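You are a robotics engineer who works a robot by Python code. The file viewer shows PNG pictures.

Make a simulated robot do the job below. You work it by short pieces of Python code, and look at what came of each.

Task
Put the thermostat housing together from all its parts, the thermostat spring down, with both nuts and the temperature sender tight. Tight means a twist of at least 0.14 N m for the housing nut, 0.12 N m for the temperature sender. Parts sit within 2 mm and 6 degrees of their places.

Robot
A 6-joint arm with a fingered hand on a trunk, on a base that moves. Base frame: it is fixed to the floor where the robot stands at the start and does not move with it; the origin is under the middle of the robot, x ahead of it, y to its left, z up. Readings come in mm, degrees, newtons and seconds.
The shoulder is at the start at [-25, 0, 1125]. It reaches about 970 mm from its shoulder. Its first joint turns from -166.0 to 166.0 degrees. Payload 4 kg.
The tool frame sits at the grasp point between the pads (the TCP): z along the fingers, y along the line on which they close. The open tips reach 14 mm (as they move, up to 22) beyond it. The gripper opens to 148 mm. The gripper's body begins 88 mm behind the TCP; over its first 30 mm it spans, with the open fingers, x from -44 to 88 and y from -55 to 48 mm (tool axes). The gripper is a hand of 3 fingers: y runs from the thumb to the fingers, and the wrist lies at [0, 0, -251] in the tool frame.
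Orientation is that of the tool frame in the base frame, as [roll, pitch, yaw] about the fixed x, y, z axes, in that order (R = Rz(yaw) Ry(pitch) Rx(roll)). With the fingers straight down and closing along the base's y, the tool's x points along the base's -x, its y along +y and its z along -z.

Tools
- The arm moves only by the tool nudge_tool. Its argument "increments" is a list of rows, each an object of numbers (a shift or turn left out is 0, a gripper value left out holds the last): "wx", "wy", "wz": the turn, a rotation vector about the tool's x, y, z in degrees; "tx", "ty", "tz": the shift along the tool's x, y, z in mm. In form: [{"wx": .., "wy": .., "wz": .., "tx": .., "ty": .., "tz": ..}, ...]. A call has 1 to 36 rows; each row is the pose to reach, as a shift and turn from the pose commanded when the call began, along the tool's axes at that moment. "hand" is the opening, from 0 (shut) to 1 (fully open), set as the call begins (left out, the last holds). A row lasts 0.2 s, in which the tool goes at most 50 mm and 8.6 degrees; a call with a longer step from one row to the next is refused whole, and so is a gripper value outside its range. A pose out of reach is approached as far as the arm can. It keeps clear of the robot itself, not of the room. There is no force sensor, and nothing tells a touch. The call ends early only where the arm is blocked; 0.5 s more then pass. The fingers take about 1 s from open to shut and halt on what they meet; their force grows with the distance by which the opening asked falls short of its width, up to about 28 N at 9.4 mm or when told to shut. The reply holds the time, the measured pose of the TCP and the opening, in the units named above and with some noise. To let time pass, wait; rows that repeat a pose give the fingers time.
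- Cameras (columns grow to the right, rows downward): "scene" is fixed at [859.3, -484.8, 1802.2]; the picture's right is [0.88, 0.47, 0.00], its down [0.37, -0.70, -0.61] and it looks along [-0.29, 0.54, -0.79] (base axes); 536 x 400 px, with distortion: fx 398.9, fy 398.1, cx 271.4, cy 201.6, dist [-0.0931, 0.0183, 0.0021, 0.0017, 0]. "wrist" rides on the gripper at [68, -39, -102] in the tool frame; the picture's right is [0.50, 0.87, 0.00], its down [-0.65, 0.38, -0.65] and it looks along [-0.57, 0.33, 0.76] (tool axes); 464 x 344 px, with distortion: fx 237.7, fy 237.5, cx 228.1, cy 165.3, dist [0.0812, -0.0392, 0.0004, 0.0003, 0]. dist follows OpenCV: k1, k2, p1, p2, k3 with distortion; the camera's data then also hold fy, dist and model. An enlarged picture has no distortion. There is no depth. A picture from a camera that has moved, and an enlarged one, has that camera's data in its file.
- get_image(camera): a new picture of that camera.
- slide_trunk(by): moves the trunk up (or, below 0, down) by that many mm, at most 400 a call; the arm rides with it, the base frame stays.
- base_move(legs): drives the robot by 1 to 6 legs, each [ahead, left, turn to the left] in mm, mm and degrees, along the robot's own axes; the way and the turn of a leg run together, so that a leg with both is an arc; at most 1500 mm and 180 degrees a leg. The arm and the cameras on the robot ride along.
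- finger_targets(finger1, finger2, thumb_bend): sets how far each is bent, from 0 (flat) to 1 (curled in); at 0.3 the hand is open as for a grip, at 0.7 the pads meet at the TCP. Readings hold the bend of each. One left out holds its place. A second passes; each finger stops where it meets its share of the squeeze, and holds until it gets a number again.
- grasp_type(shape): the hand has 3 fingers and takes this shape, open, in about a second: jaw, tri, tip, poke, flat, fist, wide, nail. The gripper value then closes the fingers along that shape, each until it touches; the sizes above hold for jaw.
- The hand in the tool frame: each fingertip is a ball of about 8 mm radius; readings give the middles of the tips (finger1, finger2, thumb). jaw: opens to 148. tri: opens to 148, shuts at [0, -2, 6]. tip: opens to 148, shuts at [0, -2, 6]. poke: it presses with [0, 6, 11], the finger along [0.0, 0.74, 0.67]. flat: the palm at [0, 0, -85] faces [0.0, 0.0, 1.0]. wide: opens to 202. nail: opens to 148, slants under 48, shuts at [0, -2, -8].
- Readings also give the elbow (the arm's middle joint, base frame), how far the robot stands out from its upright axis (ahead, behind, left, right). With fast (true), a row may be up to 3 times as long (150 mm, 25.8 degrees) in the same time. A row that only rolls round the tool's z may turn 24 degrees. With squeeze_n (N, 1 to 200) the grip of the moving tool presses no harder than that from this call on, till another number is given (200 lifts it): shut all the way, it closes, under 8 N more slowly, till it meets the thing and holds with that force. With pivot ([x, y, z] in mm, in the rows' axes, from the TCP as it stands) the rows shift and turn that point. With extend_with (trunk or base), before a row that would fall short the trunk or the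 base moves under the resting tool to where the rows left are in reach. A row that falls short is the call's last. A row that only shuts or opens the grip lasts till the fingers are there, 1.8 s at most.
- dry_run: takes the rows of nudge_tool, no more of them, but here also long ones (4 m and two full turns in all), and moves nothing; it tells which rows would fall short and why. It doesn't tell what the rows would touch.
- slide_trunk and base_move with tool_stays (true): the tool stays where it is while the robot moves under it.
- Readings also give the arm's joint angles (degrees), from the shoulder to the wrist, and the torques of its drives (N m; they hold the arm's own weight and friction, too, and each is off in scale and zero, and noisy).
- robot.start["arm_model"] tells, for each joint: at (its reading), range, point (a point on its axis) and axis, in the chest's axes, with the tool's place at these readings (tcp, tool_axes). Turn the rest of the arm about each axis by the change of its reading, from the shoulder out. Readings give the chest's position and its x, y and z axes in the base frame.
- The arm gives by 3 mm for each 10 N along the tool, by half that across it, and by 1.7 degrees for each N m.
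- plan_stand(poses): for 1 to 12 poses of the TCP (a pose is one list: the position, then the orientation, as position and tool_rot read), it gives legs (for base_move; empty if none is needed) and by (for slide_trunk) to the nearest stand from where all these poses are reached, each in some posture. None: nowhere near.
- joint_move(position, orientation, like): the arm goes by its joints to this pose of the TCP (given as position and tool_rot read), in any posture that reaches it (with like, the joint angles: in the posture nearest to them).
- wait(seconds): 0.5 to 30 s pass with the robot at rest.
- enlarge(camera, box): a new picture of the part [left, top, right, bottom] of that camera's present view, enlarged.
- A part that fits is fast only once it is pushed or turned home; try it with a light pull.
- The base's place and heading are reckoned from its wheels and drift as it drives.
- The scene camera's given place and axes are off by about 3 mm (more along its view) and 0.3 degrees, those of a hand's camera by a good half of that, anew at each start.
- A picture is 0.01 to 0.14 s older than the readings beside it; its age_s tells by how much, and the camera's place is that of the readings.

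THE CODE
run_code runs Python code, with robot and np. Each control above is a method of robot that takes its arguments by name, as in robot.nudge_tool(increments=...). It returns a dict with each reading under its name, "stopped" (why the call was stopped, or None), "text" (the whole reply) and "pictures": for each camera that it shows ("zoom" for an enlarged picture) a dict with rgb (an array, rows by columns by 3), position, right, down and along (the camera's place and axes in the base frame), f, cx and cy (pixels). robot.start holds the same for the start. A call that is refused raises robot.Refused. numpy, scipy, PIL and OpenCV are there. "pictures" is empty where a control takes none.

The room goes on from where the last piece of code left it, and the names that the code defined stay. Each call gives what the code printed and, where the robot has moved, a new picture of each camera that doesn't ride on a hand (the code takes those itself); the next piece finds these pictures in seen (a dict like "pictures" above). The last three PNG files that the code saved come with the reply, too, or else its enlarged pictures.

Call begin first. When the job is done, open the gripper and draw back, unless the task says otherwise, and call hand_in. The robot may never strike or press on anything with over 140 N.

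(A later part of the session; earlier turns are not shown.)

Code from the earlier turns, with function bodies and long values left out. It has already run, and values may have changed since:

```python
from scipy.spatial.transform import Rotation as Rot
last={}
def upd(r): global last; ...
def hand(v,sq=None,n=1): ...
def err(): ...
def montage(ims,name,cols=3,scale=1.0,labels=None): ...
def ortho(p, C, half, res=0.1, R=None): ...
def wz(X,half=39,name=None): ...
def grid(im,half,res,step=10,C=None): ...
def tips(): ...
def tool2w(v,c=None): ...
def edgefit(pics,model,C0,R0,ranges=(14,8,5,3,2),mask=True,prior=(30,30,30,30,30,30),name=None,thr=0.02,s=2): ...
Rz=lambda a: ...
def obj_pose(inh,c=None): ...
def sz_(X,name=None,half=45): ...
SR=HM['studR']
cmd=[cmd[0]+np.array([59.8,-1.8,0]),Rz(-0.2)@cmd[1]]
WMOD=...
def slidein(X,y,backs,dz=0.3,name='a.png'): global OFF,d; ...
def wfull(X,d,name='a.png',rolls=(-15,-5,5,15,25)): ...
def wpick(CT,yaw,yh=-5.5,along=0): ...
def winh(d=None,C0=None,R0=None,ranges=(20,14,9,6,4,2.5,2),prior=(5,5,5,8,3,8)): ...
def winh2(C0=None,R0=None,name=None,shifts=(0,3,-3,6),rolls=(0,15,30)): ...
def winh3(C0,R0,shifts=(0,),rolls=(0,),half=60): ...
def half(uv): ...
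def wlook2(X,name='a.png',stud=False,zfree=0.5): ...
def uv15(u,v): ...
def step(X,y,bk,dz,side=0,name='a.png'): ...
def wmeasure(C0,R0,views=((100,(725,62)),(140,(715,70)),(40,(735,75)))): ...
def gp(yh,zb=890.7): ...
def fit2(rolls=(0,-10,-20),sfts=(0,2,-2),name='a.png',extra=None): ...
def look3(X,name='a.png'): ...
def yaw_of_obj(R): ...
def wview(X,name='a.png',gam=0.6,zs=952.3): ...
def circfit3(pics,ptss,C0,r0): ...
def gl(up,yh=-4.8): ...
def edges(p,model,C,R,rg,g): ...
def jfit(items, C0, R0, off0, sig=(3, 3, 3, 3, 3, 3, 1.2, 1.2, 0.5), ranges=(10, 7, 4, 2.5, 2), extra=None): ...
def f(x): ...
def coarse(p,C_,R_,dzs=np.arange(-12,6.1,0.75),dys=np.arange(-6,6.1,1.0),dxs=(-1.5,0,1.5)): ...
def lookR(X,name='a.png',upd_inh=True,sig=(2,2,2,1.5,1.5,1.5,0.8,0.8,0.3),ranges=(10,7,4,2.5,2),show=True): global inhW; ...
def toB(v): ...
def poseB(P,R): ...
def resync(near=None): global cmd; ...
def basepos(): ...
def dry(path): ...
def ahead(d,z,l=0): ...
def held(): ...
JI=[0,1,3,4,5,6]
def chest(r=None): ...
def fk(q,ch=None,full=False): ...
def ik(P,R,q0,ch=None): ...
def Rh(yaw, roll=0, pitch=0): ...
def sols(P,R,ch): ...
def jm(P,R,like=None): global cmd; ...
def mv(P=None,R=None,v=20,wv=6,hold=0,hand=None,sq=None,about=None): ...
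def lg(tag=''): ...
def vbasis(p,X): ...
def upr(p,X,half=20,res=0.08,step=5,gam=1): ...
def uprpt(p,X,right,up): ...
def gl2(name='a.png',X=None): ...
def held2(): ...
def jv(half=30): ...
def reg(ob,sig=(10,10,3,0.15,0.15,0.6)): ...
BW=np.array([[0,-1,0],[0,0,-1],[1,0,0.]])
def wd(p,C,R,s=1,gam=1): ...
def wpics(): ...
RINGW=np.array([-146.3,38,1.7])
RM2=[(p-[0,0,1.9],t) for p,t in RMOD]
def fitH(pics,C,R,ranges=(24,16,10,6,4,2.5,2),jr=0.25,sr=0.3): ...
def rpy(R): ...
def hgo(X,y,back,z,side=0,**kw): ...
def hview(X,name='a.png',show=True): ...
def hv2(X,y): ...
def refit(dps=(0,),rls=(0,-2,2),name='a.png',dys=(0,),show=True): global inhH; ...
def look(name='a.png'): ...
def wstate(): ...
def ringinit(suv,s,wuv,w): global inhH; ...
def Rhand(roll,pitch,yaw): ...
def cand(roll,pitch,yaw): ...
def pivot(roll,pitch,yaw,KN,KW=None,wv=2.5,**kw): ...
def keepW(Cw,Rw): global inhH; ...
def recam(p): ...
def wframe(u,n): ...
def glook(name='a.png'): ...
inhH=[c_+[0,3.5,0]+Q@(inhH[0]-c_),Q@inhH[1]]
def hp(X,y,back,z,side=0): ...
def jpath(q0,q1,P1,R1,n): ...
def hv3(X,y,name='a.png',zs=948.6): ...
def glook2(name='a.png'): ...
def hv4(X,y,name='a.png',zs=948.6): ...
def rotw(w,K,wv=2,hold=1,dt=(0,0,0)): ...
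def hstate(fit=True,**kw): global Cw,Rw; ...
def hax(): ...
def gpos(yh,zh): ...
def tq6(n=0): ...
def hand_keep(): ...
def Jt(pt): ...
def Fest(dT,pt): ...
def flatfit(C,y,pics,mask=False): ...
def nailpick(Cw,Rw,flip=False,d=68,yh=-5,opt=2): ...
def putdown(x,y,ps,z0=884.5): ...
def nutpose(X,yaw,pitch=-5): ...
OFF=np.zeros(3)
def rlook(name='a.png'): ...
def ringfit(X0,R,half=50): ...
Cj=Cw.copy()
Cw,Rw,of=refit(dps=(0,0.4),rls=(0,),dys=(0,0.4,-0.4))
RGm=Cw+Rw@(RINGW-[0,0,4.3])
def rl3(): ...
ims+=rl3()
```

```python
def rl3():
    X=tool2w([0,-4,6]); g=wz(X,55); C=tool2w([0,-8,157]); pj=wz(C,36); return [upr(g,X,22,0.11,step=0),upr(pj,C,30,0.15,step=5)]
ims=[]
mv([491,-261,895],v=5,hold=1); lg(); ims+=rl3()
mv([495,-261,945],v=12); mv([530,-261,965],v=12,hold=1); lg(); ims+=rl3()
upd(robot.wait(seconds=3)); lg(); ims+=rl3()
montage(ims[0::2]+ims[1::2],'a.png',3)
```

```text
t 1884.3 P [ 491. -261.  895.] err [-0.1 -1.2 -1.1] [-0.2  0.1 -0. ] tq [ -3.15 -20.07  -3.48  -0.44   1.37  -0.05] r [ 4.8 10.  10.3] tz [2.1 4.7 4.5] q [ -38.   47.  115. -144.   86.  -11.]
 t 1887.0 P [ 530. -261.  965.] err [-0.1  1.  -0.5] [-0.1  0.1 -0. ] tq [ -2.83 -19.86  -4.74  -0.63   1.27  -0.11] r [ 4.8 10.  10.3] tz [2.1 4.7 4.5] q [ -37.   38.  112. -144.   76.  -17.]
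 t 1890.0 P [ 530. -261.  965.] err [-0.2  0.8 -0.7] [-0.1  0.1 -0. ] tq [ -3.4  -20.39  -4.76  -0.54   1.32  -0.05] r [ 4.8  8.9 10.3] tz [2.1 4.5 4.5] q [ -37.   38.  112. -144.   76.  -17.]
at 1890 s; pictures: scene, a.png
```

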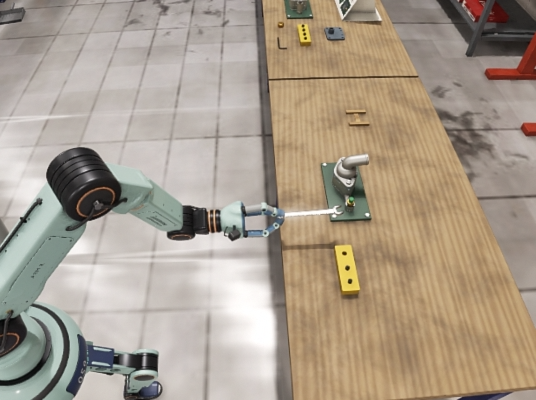

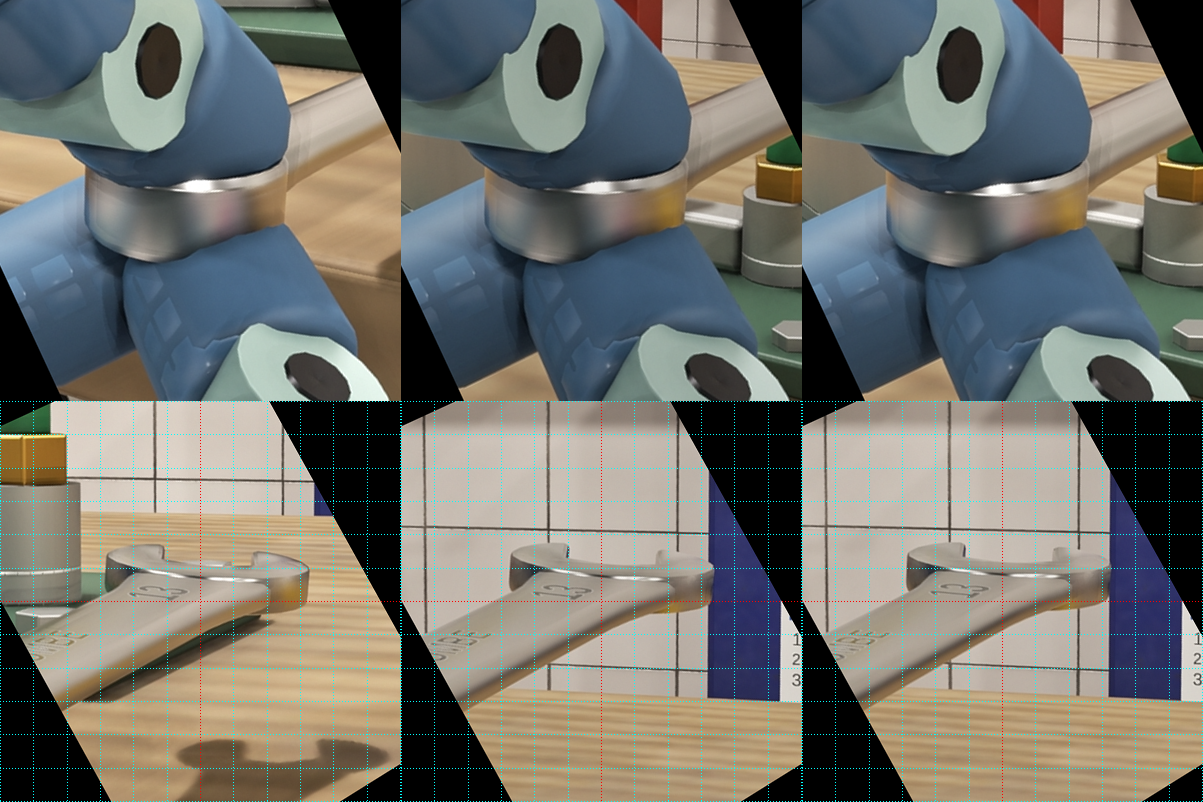

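```python
WMR=[(p-RINGW,t) for p,t in WMOD]; Hh_=Rz(-14.6)
HMR=[(Hh_@np.array([-d_,sg*w_,-2.6])-RINGW,Hh_[:,0]) for d_,w_ in zip(np.linspace(70,128,12),np.linspace(6.4,6.2,12)) for sg in (1,-1)]
RT0=np.array([0,-7.3,4.8])
def refit2(dps=(0,),dys=(0,),rls=(0,2,-2),name='a.png',show=True,pics=None):
    global inhH
    C0,R0=obj_pose(inhH); G=tool2w(RT0); ax=R0@Rz(-14.6); best=[]
    def var(dp,rl,dy): return Rot.from_rotvec(dp*ax[:,1]+rl*ax[:,0]+dy*ax[:,2],degrees=True).as_matrix()@R0
    Cm=G-var(np.mean(dps),0,np.mean(dys))@RINGW; pics=pics or (wz(Cm,24),sz_((Cm*0.6+G*0.4)-OFF,None,38))
    for dp in dps:
        for dy in dys:
            for rl in rls:
                G1,R,of,q=jfit([(pics[0],WMR,False,1),(pics[1],WMR,True,0.5)],G,var(dp,rl,dy),OFF.copy(),sig=(0.7,0.7,0.7,4,4,4,1,1,0.7),ranges=(14,9,6,4,2.5,2)); best.append((q[1]/q[0]**2,G1,R,of,q))
    best.sort(key=lambda b:b[0]); _,G1,R,of,q=best[0]; C=G1-R@RINGW
    inhH=[cmd[1].T@(C-cmd[0]),cmd[1].T@R]; print('C',C,'rpy',rpy(R),'of',of,q,'inh',inhH[0],cmd[1].T@(G1-cmd[0]))
    if show: montage([wd(pics[0],C,R),wd(pics[1],C-of,R)],name,2,1.3)
    return C,R,of
Rt=BW@Rot.from_euler('xyz',[3,-2.5,-0.5],degrees=True).as_matrix()@Rz(14.6); inhH=[RT0-Rt@RINGW,Rt]; print(inhH[0])
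C,R,of=refit2(dps=(0,0.5,-0.5),dys=(0,0.5,-0.5),rls=(0,-2))
```

```text
[  1.12 -12.2  155.88]
C [ 685.78 -257.77  978.46] rpy [-2.65 -2.52 15.85] of [ 0.06 -0.84 -0.35] (144, 0.46) inh [  0.85 -13.46 155.81] [ 0.22 -6.98  4.78]
at 1890 s; pictures: a.png
```

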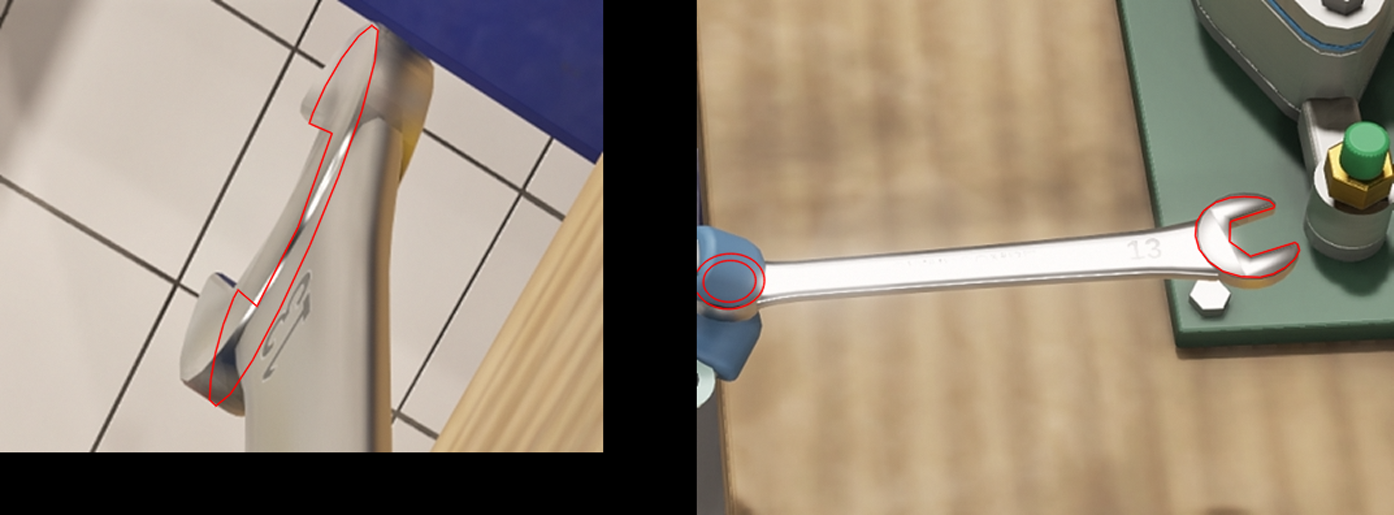

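```python
C,R,of=refit2(dps=(-0.5,-0.8),dys=(0,-0.2),rls=(4,5.5,7))
```

```text
C [ 685.95 -258.02  980.08] rpy [ 2.77 -3.98 15.63] of [ 0.09 -0.6  -0.2 ] (173, 0.3) inh [  1.1  -15.08 155.98] [ 0.06 -8.46  4.96]
at 1890 s; pictures: a.png
```

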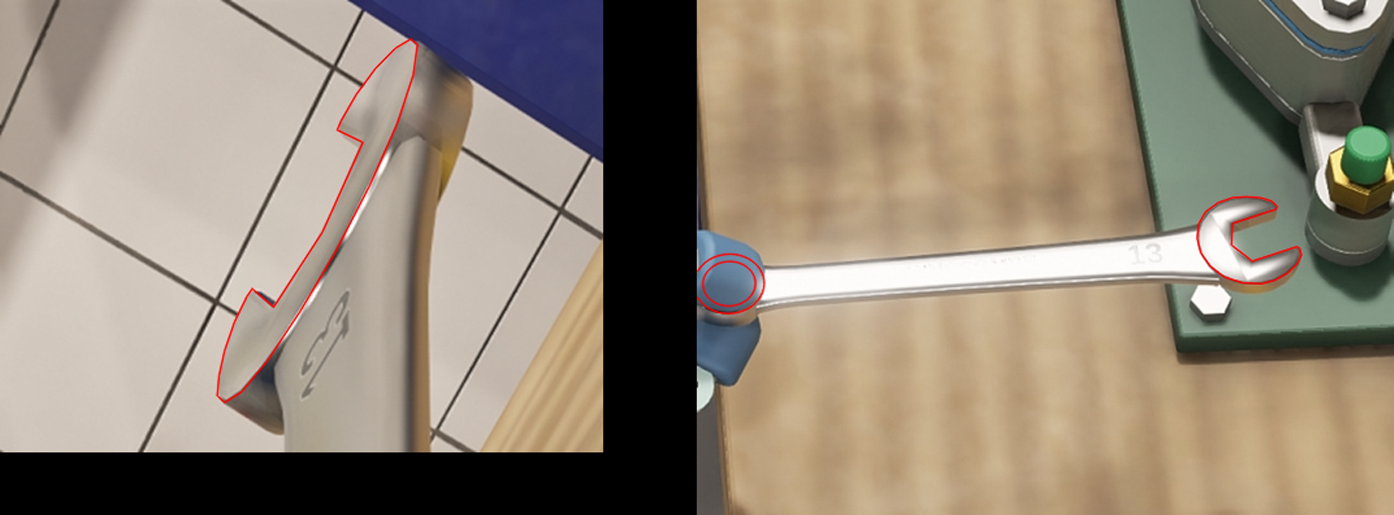

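```python
OFF=np.array([0,-0.5,0.])
for y,bk,z in ((28.5,50,975),(28.5,28,953),(28.5,0,948),(0,0,948)):
    P,R=hp(SR,y,bk,z); print(P,rpy(R@BW),ik(P,R,last['joint angles'])[0][JI].round(0))
hgo(SR,28.5,50,975,v=14,wv=4); hgo(SR,28.5,28,953,v=7,hold=2); lg(); p,s=hv3(SR,28.5)
```

```text
[ 541.84 -200.94  968.54] [-3.66  3.17 14.17] [ -36.   37.  109. -156.   65.  -19.]
[ 561.17 -190.44  946.54] [-3.66  3.17 14.17] [ -35.   42.  103. -157.   65.  -19.]
[ 585.78 -177.08  941.54] [-3.66  3.17 14.17] [ -35.   45.   97. -156.   61.  -21.]
[ 585.95 -100.    941.54] [ -3.66   3.17 -14.33] [ -49.   64.   57. -110.   71.  -56.]
 t 1893.0 P [ 561.2 -190.4  946.5] err [ 0.2 -0.  -0.8] [-0.3  0.1  0.1] tq [ -3.01 -21.52  -5.71  -0.53   1.38  -0.04] r [4.8 8.9 8.7] tz [2.1 4.5 4.9] q [ -35.   42.  104. -157.   64.  -20.]
at 1893 s; pictures: scene, a.png
```

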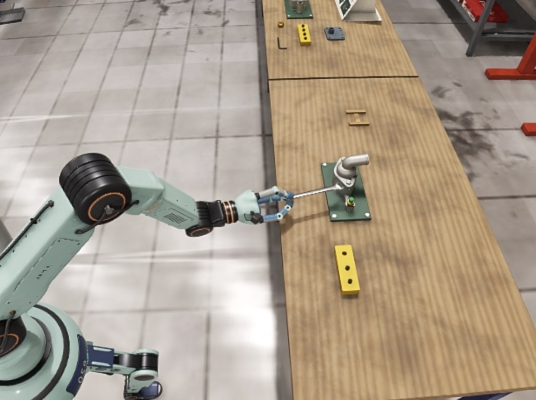

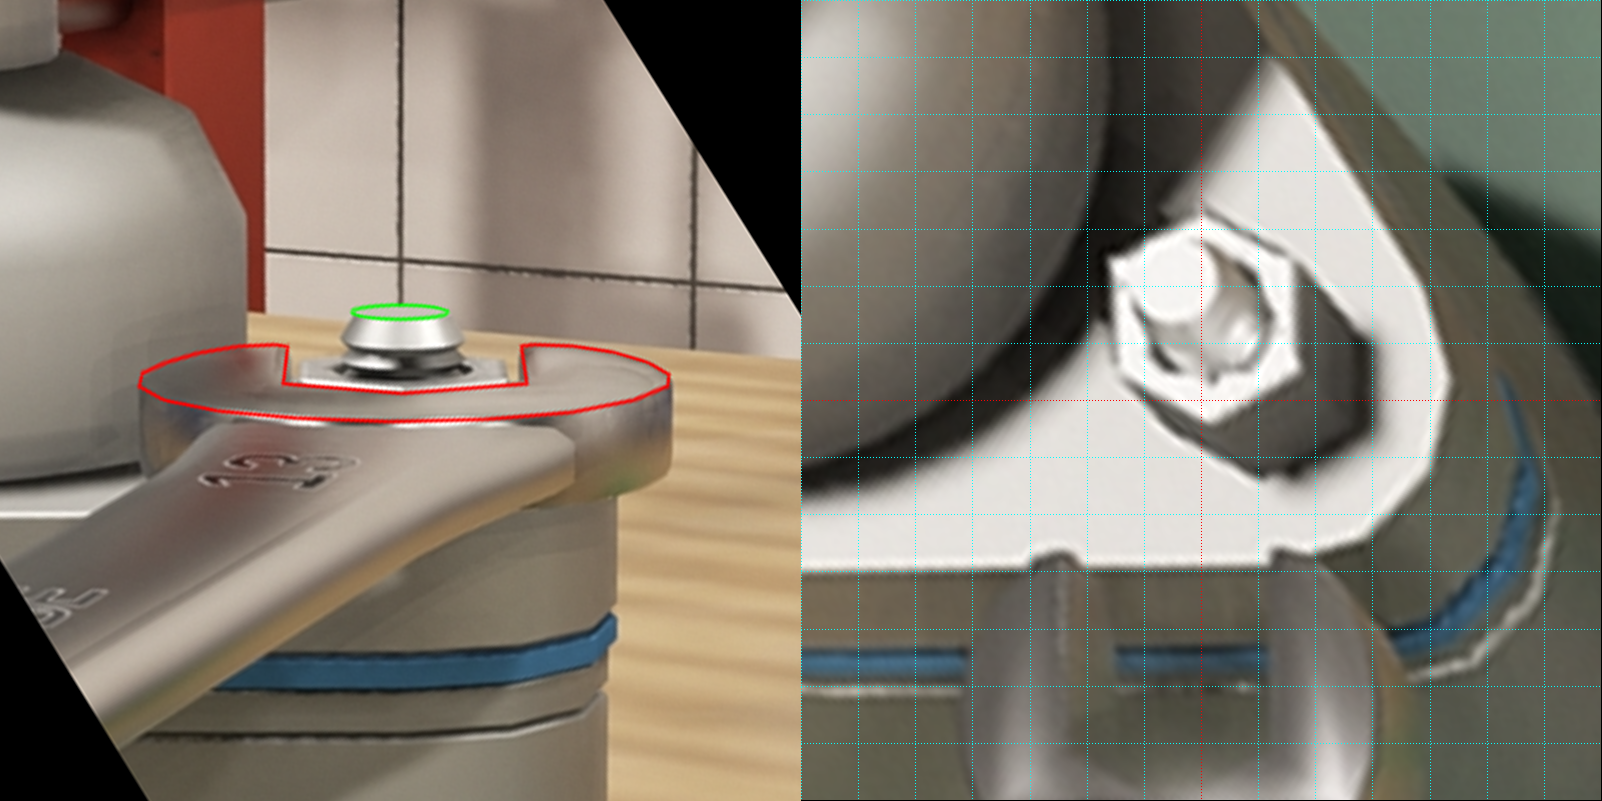

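```python
def hv5(X,y,name='a.png',zs=948.6,bk=4):
    M=np.r_[X[:2]+OFF[:2]-bk*Rz(y)[:2,0],948.5]; p=wz(M,20); s=sz_(M-OFF,None,33)
    o=grid(ortho(s,np.r_[X[:2],zs]-bk*Rz(y)[:,0],24,0.06,Rz(y)),24,0.06,4)
    montage([upr(p,M,18,0.045,step=0,gam=0.85),o],name,2); return p,s
hgo(SR,29.5,21,950,v=3); hgo(SR,29.5,16,949.2,v=2.5,hold=2); lg(); B0=tq6(); hv5(SR,29.5);
```

```text
t 1895.2 P [ 572.5 -187.6  942.7] err [ 0.7 -0.3 -1.2] [-0.   0.  -0.1] tq [ -3.36 -22.41  -5.58  -0.45   1.33  -0.08] r [4.2 8.9 8.7] tz [2.7 4.5 4.9] q [ -34.   43.  101. -158.   63.  -19.]
at 1895 s; pictures: scene, a.png
```

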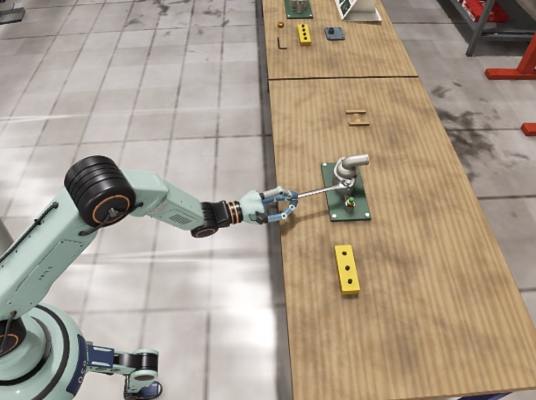

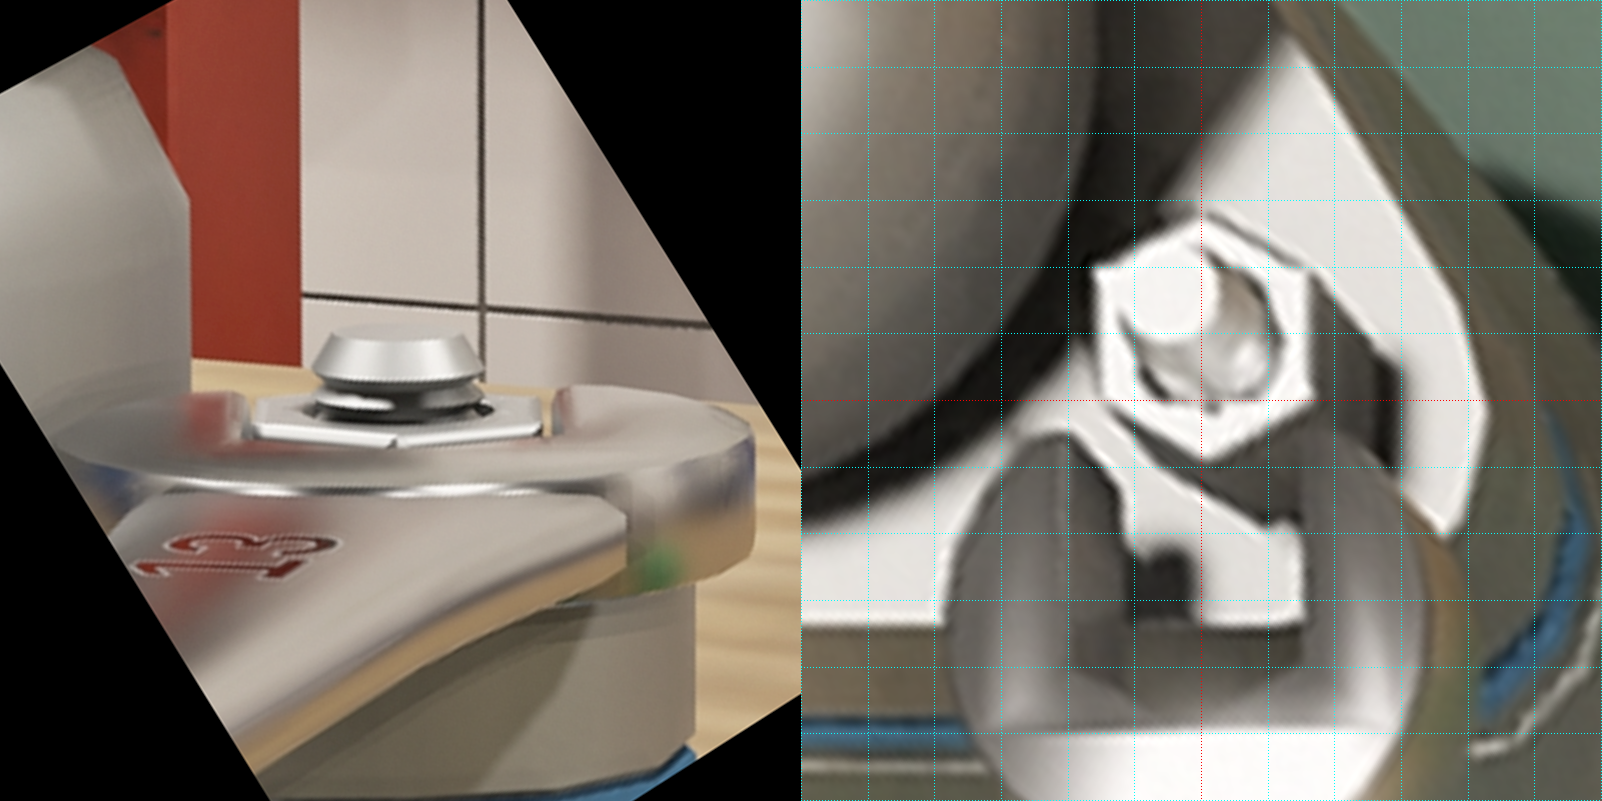

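```python
def fl(tag=''):
    dT=tq6()-B0; F=Fest(dT,[0,-4,5]); print(tag,'F',F.round(2),'dT',dT.round(2),'r',tips()[[0,2,4]].round(1),'tz',tips()[[1,3,5]].round(1)); return F
hgo(SR,29.5,15.5,947.7,side=0.1,v=2,hold=2); B0=(B0+tq6())/2; hv5(SR,29.5,'b.png')
hgo(SR,29.5,10,947.7,side=0.1,v=2,hold=2); fl(); hv5(SR,29.5);
```

```text
F [-0.55 -0.44  0.98] dT [-0.07  0.18  0.28  0.   -0.28  0.  ] r [2.9 5.4 6.5] tz [1.3 3.9 3.5]
at 1897 s; pictures: scene, b.png, a.png
```

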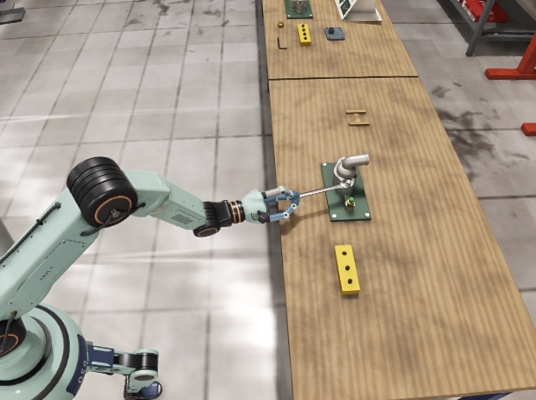

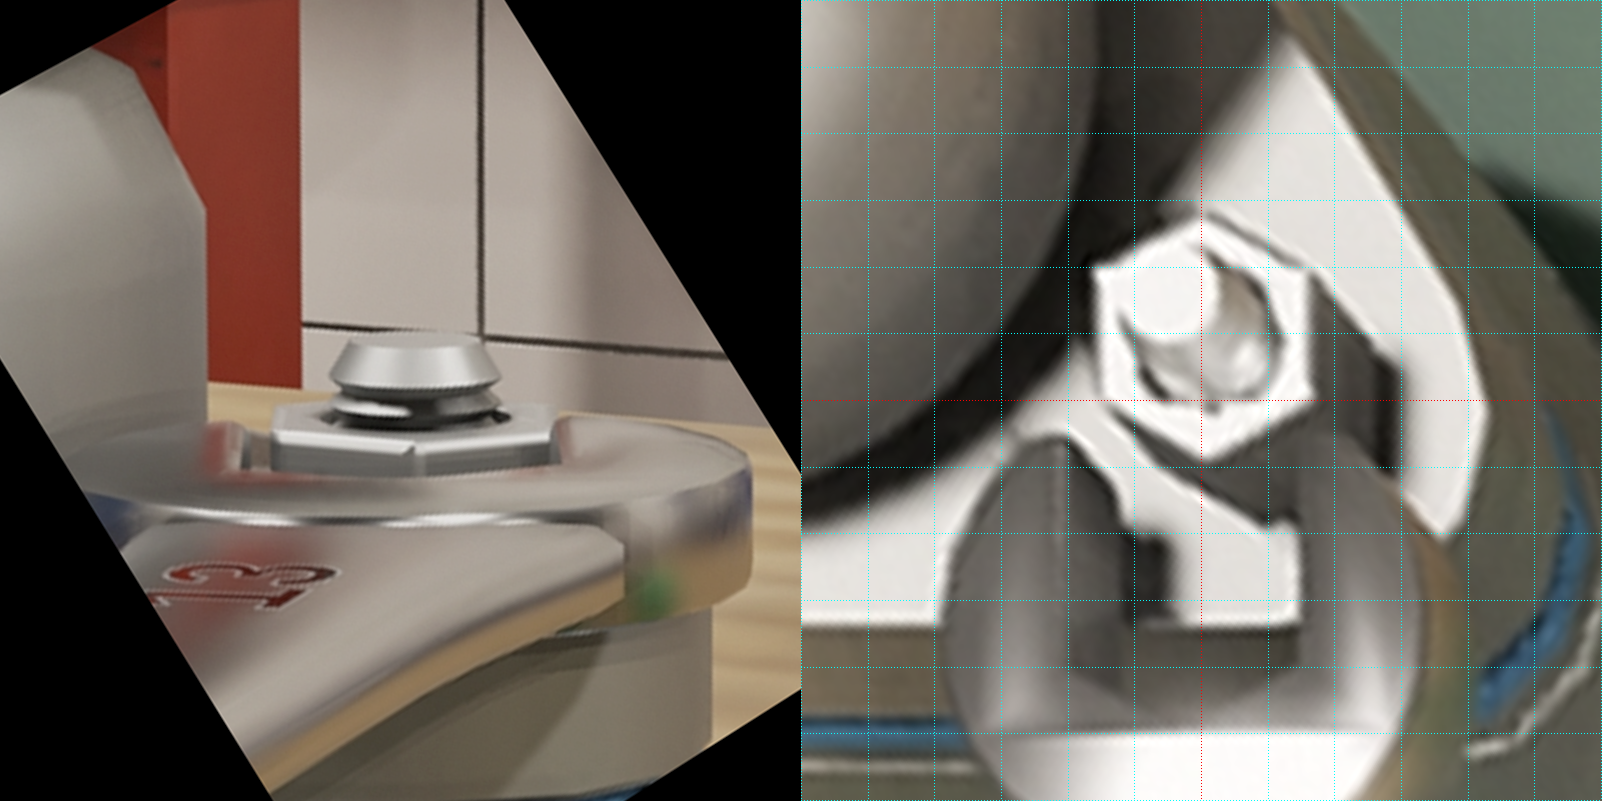

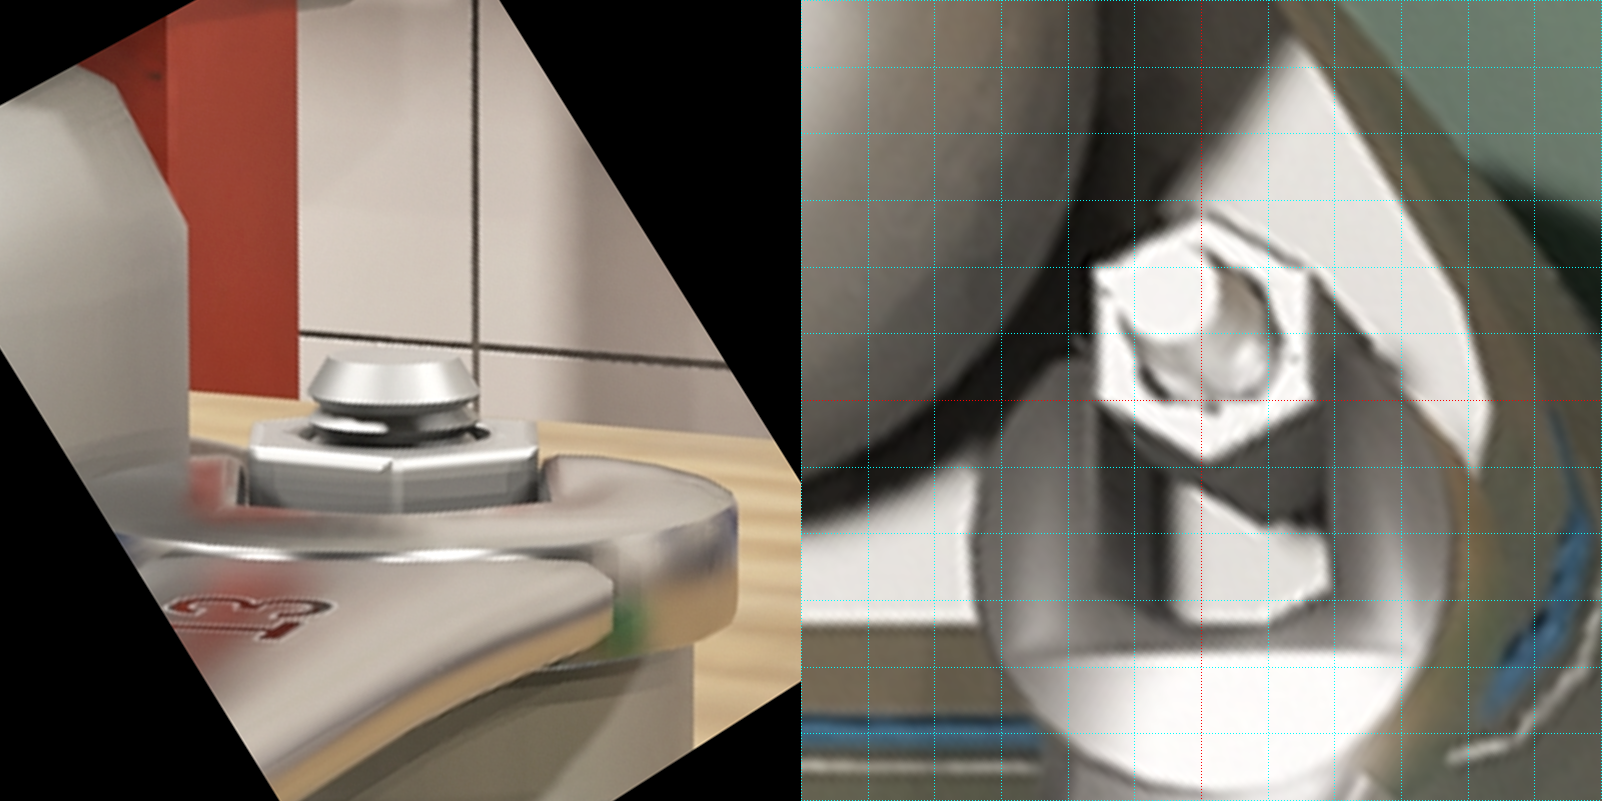

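```python
import inspect
hand_keep(); fl('now'); montage(rl3(),'b.png',2); hv5(SR,29.5,'a.png'); lg()
```

```text
now F [-1.03 -0.42  1.14] dT [ 0.09  0.18  0.21  0.05 -0.31 -0.01] r [2.9 5.4 6.5] tz [1.3 3.9 3.5]
 t 1897.3 P [ 577.7 -184.6  941.2] err [ 1.2 -0.5 -0. ] [ 0.1 -0.2 -0.2] tq [ -3.13 -22.19  -5.36  -0.41   1.    -0.08] r [2.9 5.4 6.5] tz [1.3 3.9 3.5] q [ -34.   44.  100. -158.   63.  -19.]
at 1897 s; pictures: scene, b.png, a.png
```

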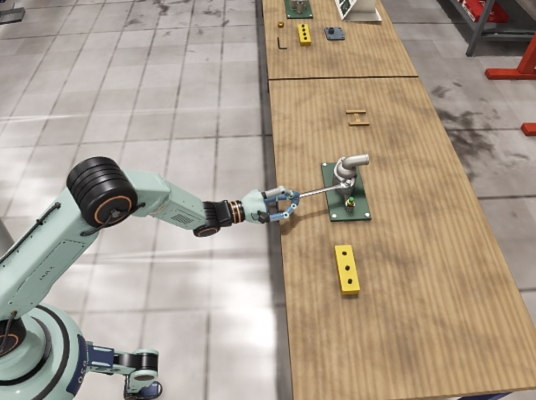

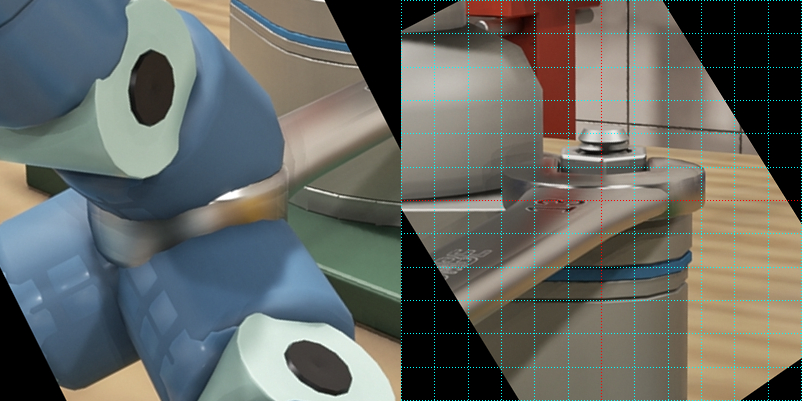

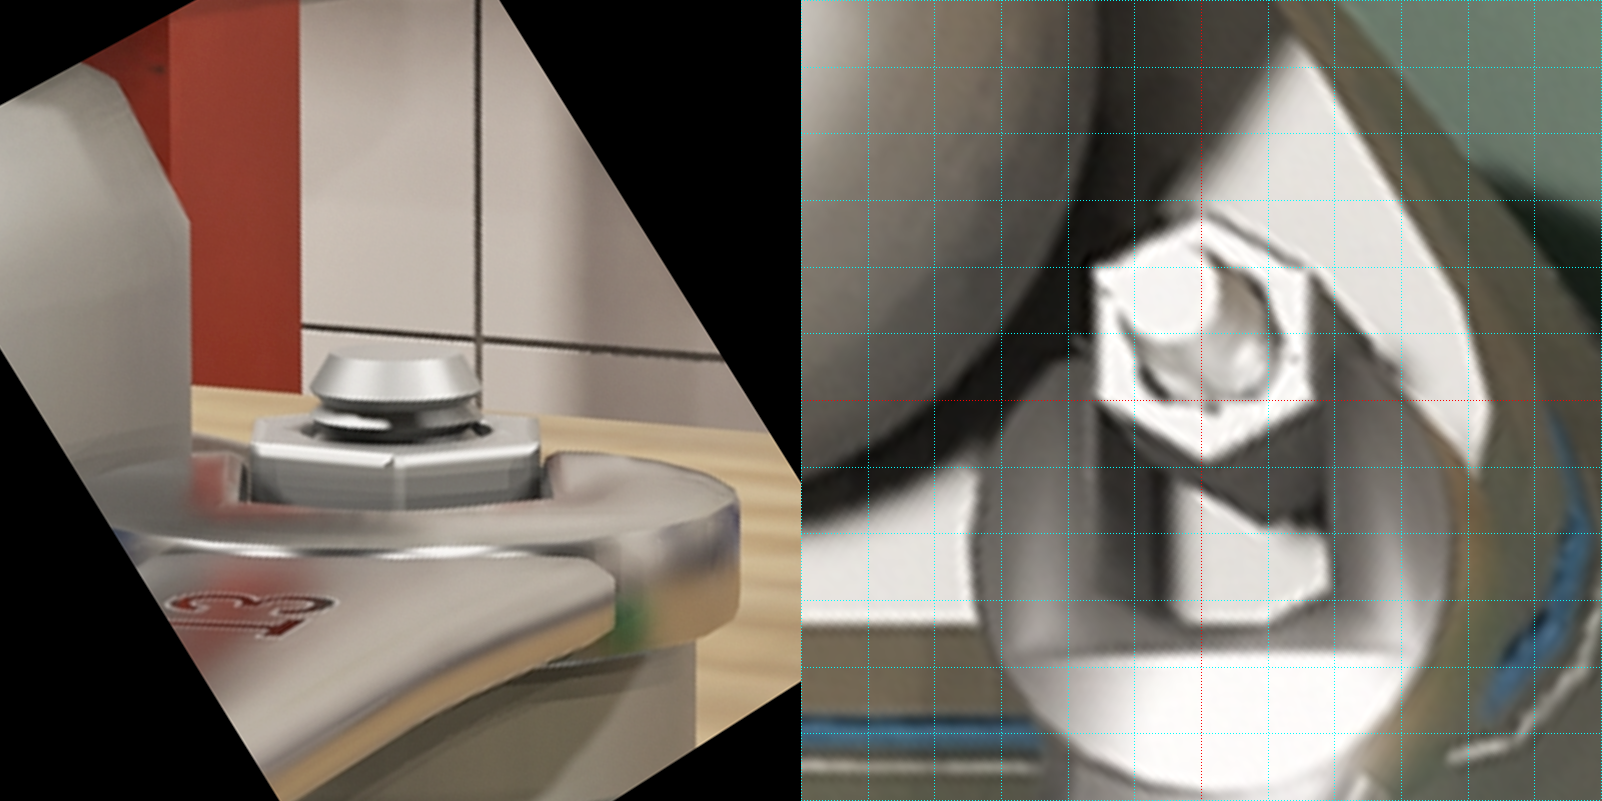

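```python
hgo(SR,29.5,6,947.7,side=0.1,v=2); F=fl('b6')
if abs(F[0])<3.5:
    hgo(SR,29.5,2,947.7,side=0.1,v=2); F=fl('b2')
montage(rl3(),'b.png',2); hv5(SR,29.5,'a.png'); lg()
```

```text
b6 F [-1.69 -0.9   0.92] dT [ 0.14 -0.   -0.03 -0.06 -0.26  0.02] r [6.2 4.9 7.4] tz [4.5 3.1 4.2]
b2 F [-2.81 -1.01  1.  ] dT [ 0.37  0.47 -0.43  0.   -0.23 -0.02] r [ 5.5  5.2 10.5] tz [4.8 4.7 5.8]
 t 1899.3 P [ 584.7 -180.6  941.2] err [-1.4  0.3  0.5] [ 0.2 -0.1 -0.2] tq [ -2.85 -21.9   -6.    -0.46   1.08  -0.09] r [ 5.5  5.2 10.5] tz [4.8 4.7 5.8] q [ -34.   44.   98. -158.   62.  -19.]
at 1899 s; pictures: scene, b.png, a.png
```

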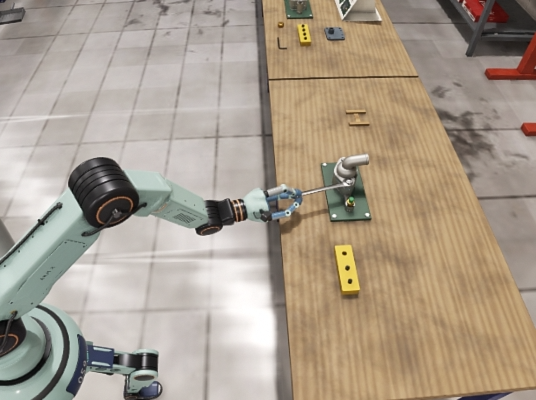

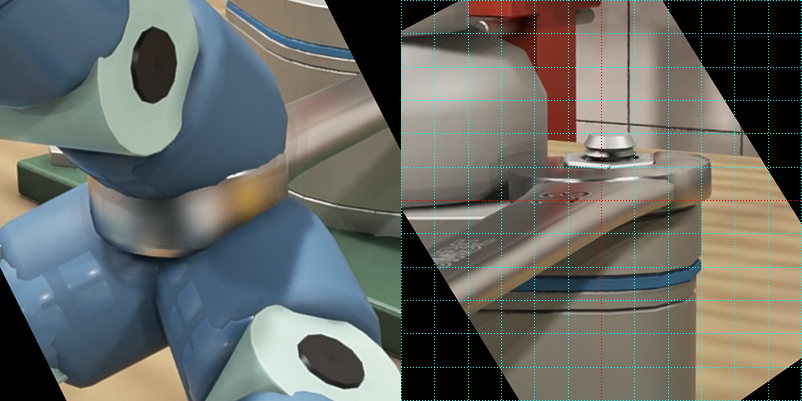

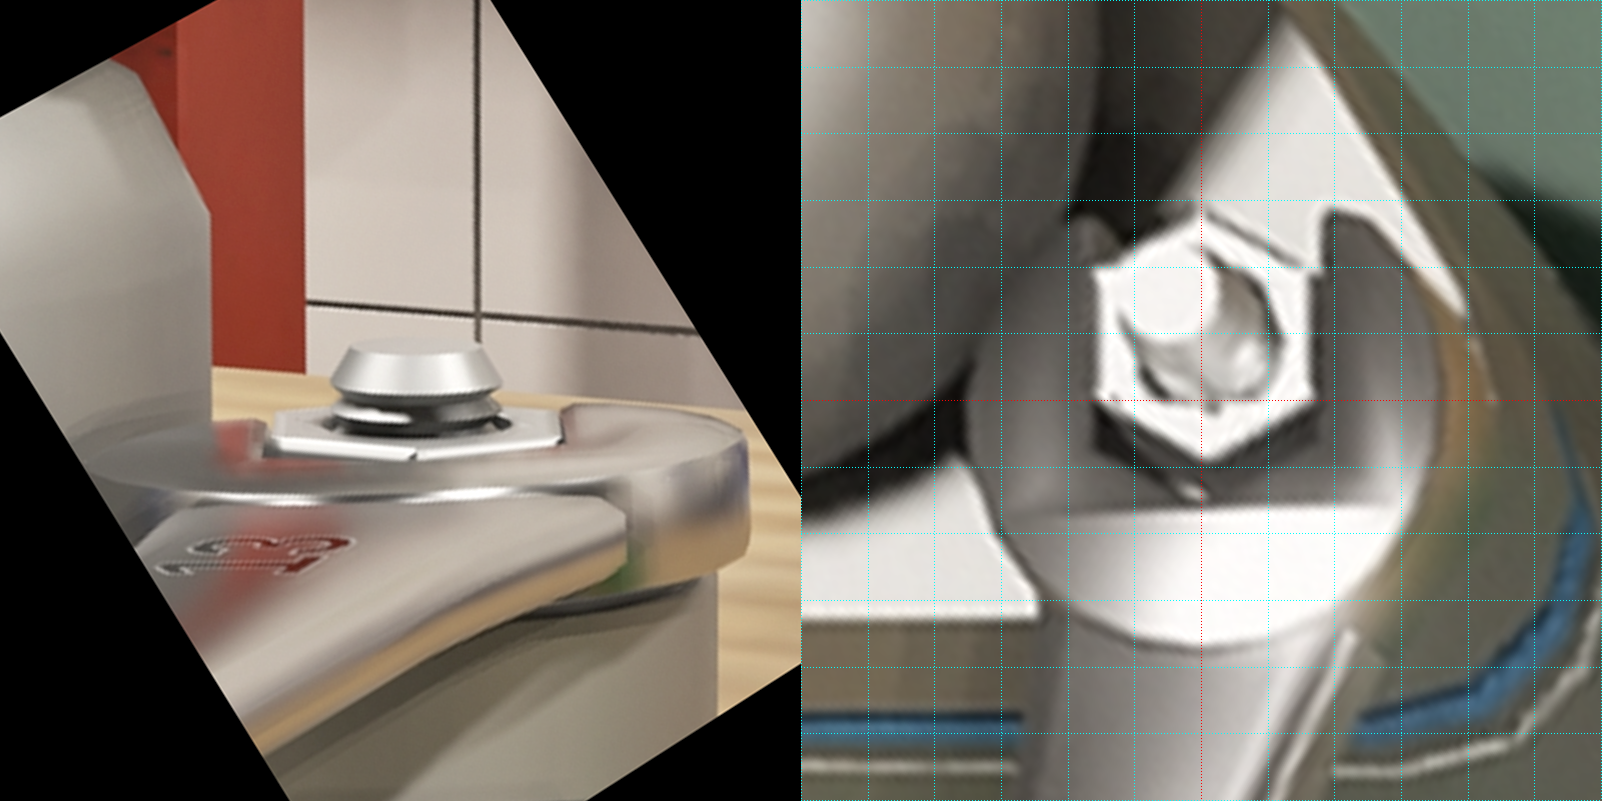

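```python
def ft(y,tag='',n=0):
    dT=tq6(n)-B0; F=Fest(dT,[0,-4,5]); u=Rz(y+75.4)[:,0]; ax=Rz(y-14.6)[:,0]
    print(tag,'y',y,'Ftan %.2f Fax %.2f Fz %.2f'%(-F@u,-F@ax,F[2]),'dT',dT.round(2),'r',tips()[[0,2,4]].round(1),'err',err()[0].round(1),err()[1].round(1)); return -F@u
ft(29.5,'start')
for y in [26.5,23.5,20.5,17.5]:
    hgo(SR,y,2.3,947.7,side=0.1,v=4,wv=1.5); f=ft(y)
    if f>2.5: break
montage(rl3(),'b.png',2); hv5(SR,y,'a.png'); lg()
```

```text
start y 29.5 Ftan 0.25 Fax 2.97 Fz 1.00 dT [ 0.37  0.47 -0.43  0.   -0.23 -0.02] r [ 5.5  5.2 10.5] err [-1.4  0.3  0.5] [ 0.2 -0.1 -0.2]
 y 26.5 Ftan 0.56 Fax 0.70 Fz 0.97 dT [ 0.02  0.5   0.4  -0.1  -0.27 -0.01] r [ 5.5  5.2 10.5] err [0.3 0.2 0.4] [-0.  -0.1 -0.1]
 y 23.5 Ftan 0.68 Fax 0.56 Fz 0.50 dT [-0.42  0.1  -0.06 -0.08 -0.19 -0.04] r [ 5.5  5.2 10.5] err [-0.6 -0.7 -0. ] [-0.  -0.2 -0.1]
 y 20.5 Ftan 0.85 Fax 0.24 Fz 0.53 dT [-0.84  0.27 -0.37 -0.04 -0.23 -0.05] r [ 5.5  5.2 10.5] err [-0.1 -1.6 -0.8] [ 0.   0.3 -0.2]
 y 17.5 Ftan 1.37 Fax 1.37 Fz 0.36 dT [-0.43 -0.87 -0.11 -0.22 -0.28  0.  ] r [ 5.5  5.2 10.5] err [-1.1 -0.9  0.1] [0.2 0.  0.1]
 t 1903.7 P [ 579.1 -148.   941.2] err [-1.1 -0.9  0.1] [0.2 0.  0.1] tq [ -3.65 -23.24  -5.68  -0.69   1.03  -0.07] r [ 5.5  5.2 10.5] tz [4.8 4.7 5.8] q [ -42.   49.   88. -137.   64.  -32.]
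at 1904 s; pictures: scene, b.png, a.png
```

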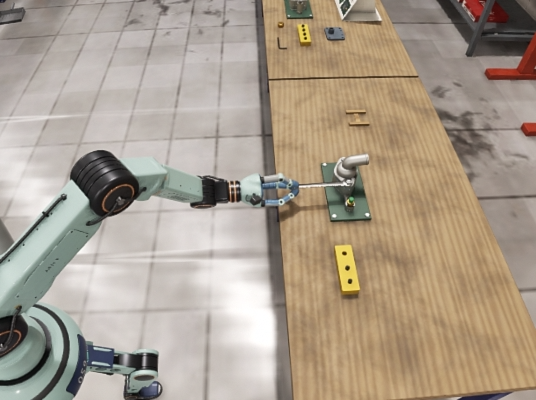

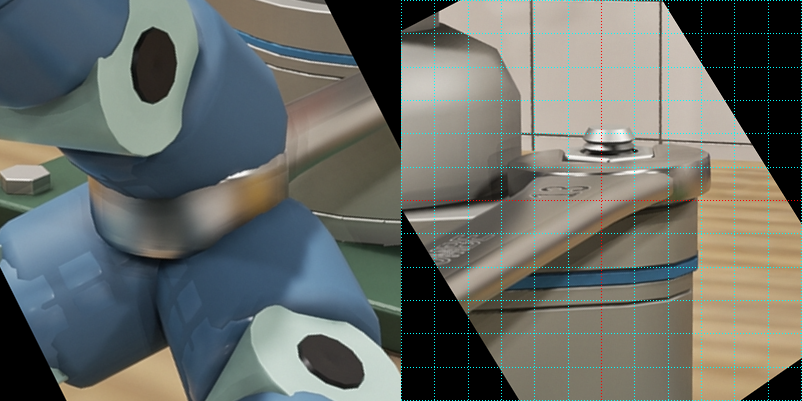

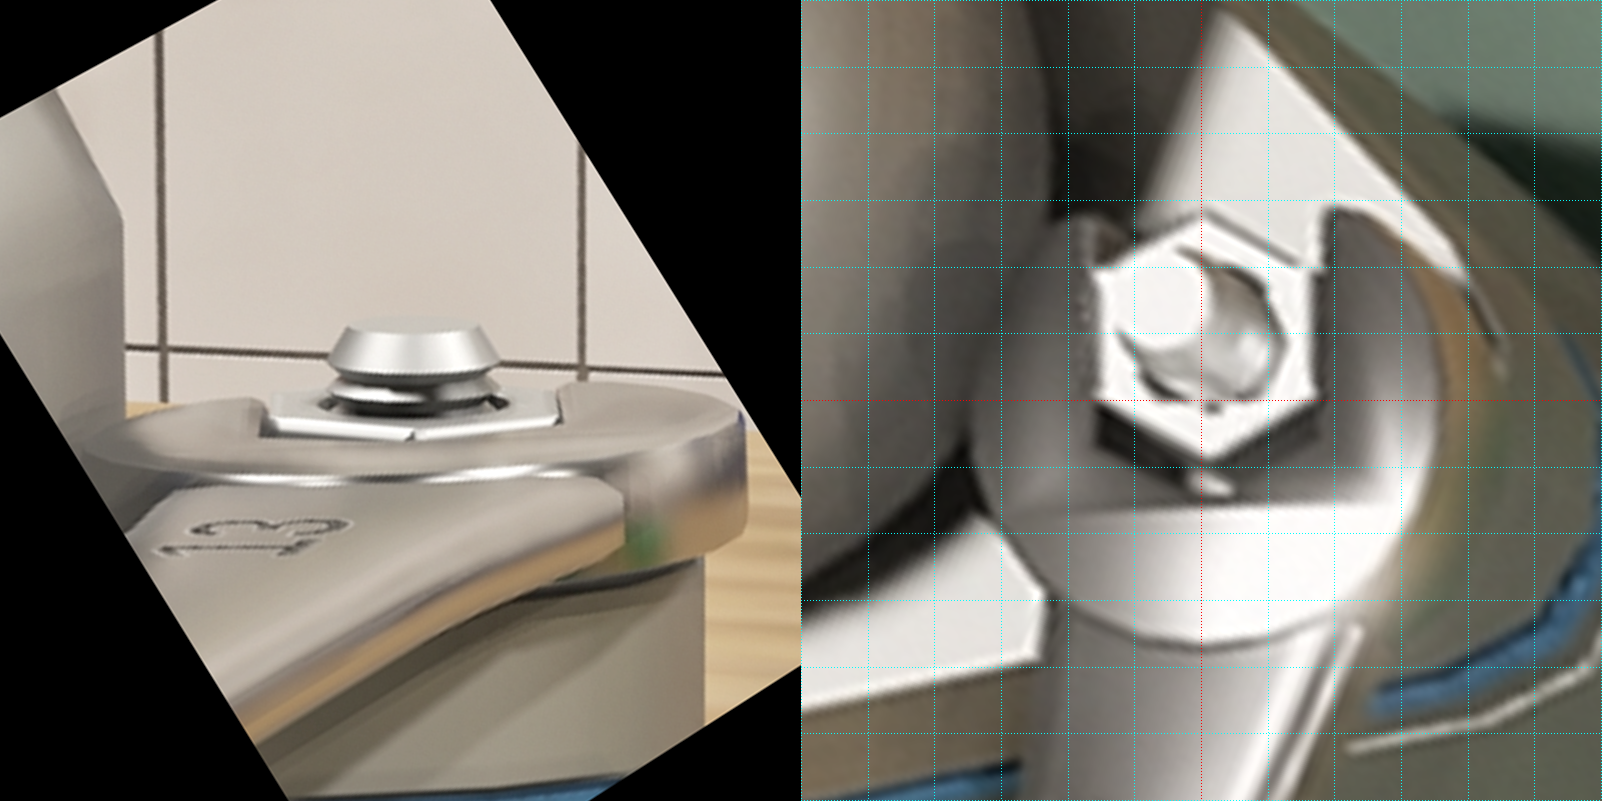

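```python
for y in [15,12.5,10,7.5]:
    hgo(SR,y,2.3,947.7,side=0.1,v=4,wv=1.3); f=ft(y)
    if f>2.8: break
montage(rl3(),'b.png',2); hv5(SR,y,'a.png'); lg()
```

```text
y 15 Ftan 1.71 Fax 0.79 Fz 0.35 dT [-1.02 -0.34 -0.49 -0.24 -0.34 -0.02] r [ 5.5  5.2 10.5] err [ 0.5 -1.  -0.5] [ 0.2 -0.2  0.1]
 y 12.5 Ftan 1.87 Fax 2.20 Fz 0.51 dT [-0.59 -1.66 -0.81 -0.16 -0.46 -0.04] r [ 5.5  5.2 10.5] err [-0.2 -0.2 -1. ] [-0.  -0.1  0. ]
 y 10 Ftan 2.14 Fax 0.94 Fz 0.09 dT [-1.14 -1.34 -0.65 -0.29 -0.41 -0.06] r [ 5.5  5.2 10.5] err [ 0.1 -0.7 -0. ] [0.1 0.  0.1]
 y 7.5 Ftan 2.69 Fax 1.06 Fz -0.29 dT [-1.32 -1.6  -0.81 -0.45 -0.44  0.  ] r [ 5.5  5.2 10.5] err [ 0.2 -1.   0.3] [ 0.2 -0.3  0.2]
 t 1906.5 P [ 579.9 -120.3  941.2] err [ 0.2 -1.   0.3] [ 0.2 -0.3  0.2] tq [ -4.54 -23.97  -6.38  -0.91   0.87  -0.07] r [ 5.5  5.2 10.5] tz [4.8 4.7 5.8] q [ -47.   56.   74. -121.   68.  -44.]
at 1907 s; pictures: scene, b.png, a.png
```

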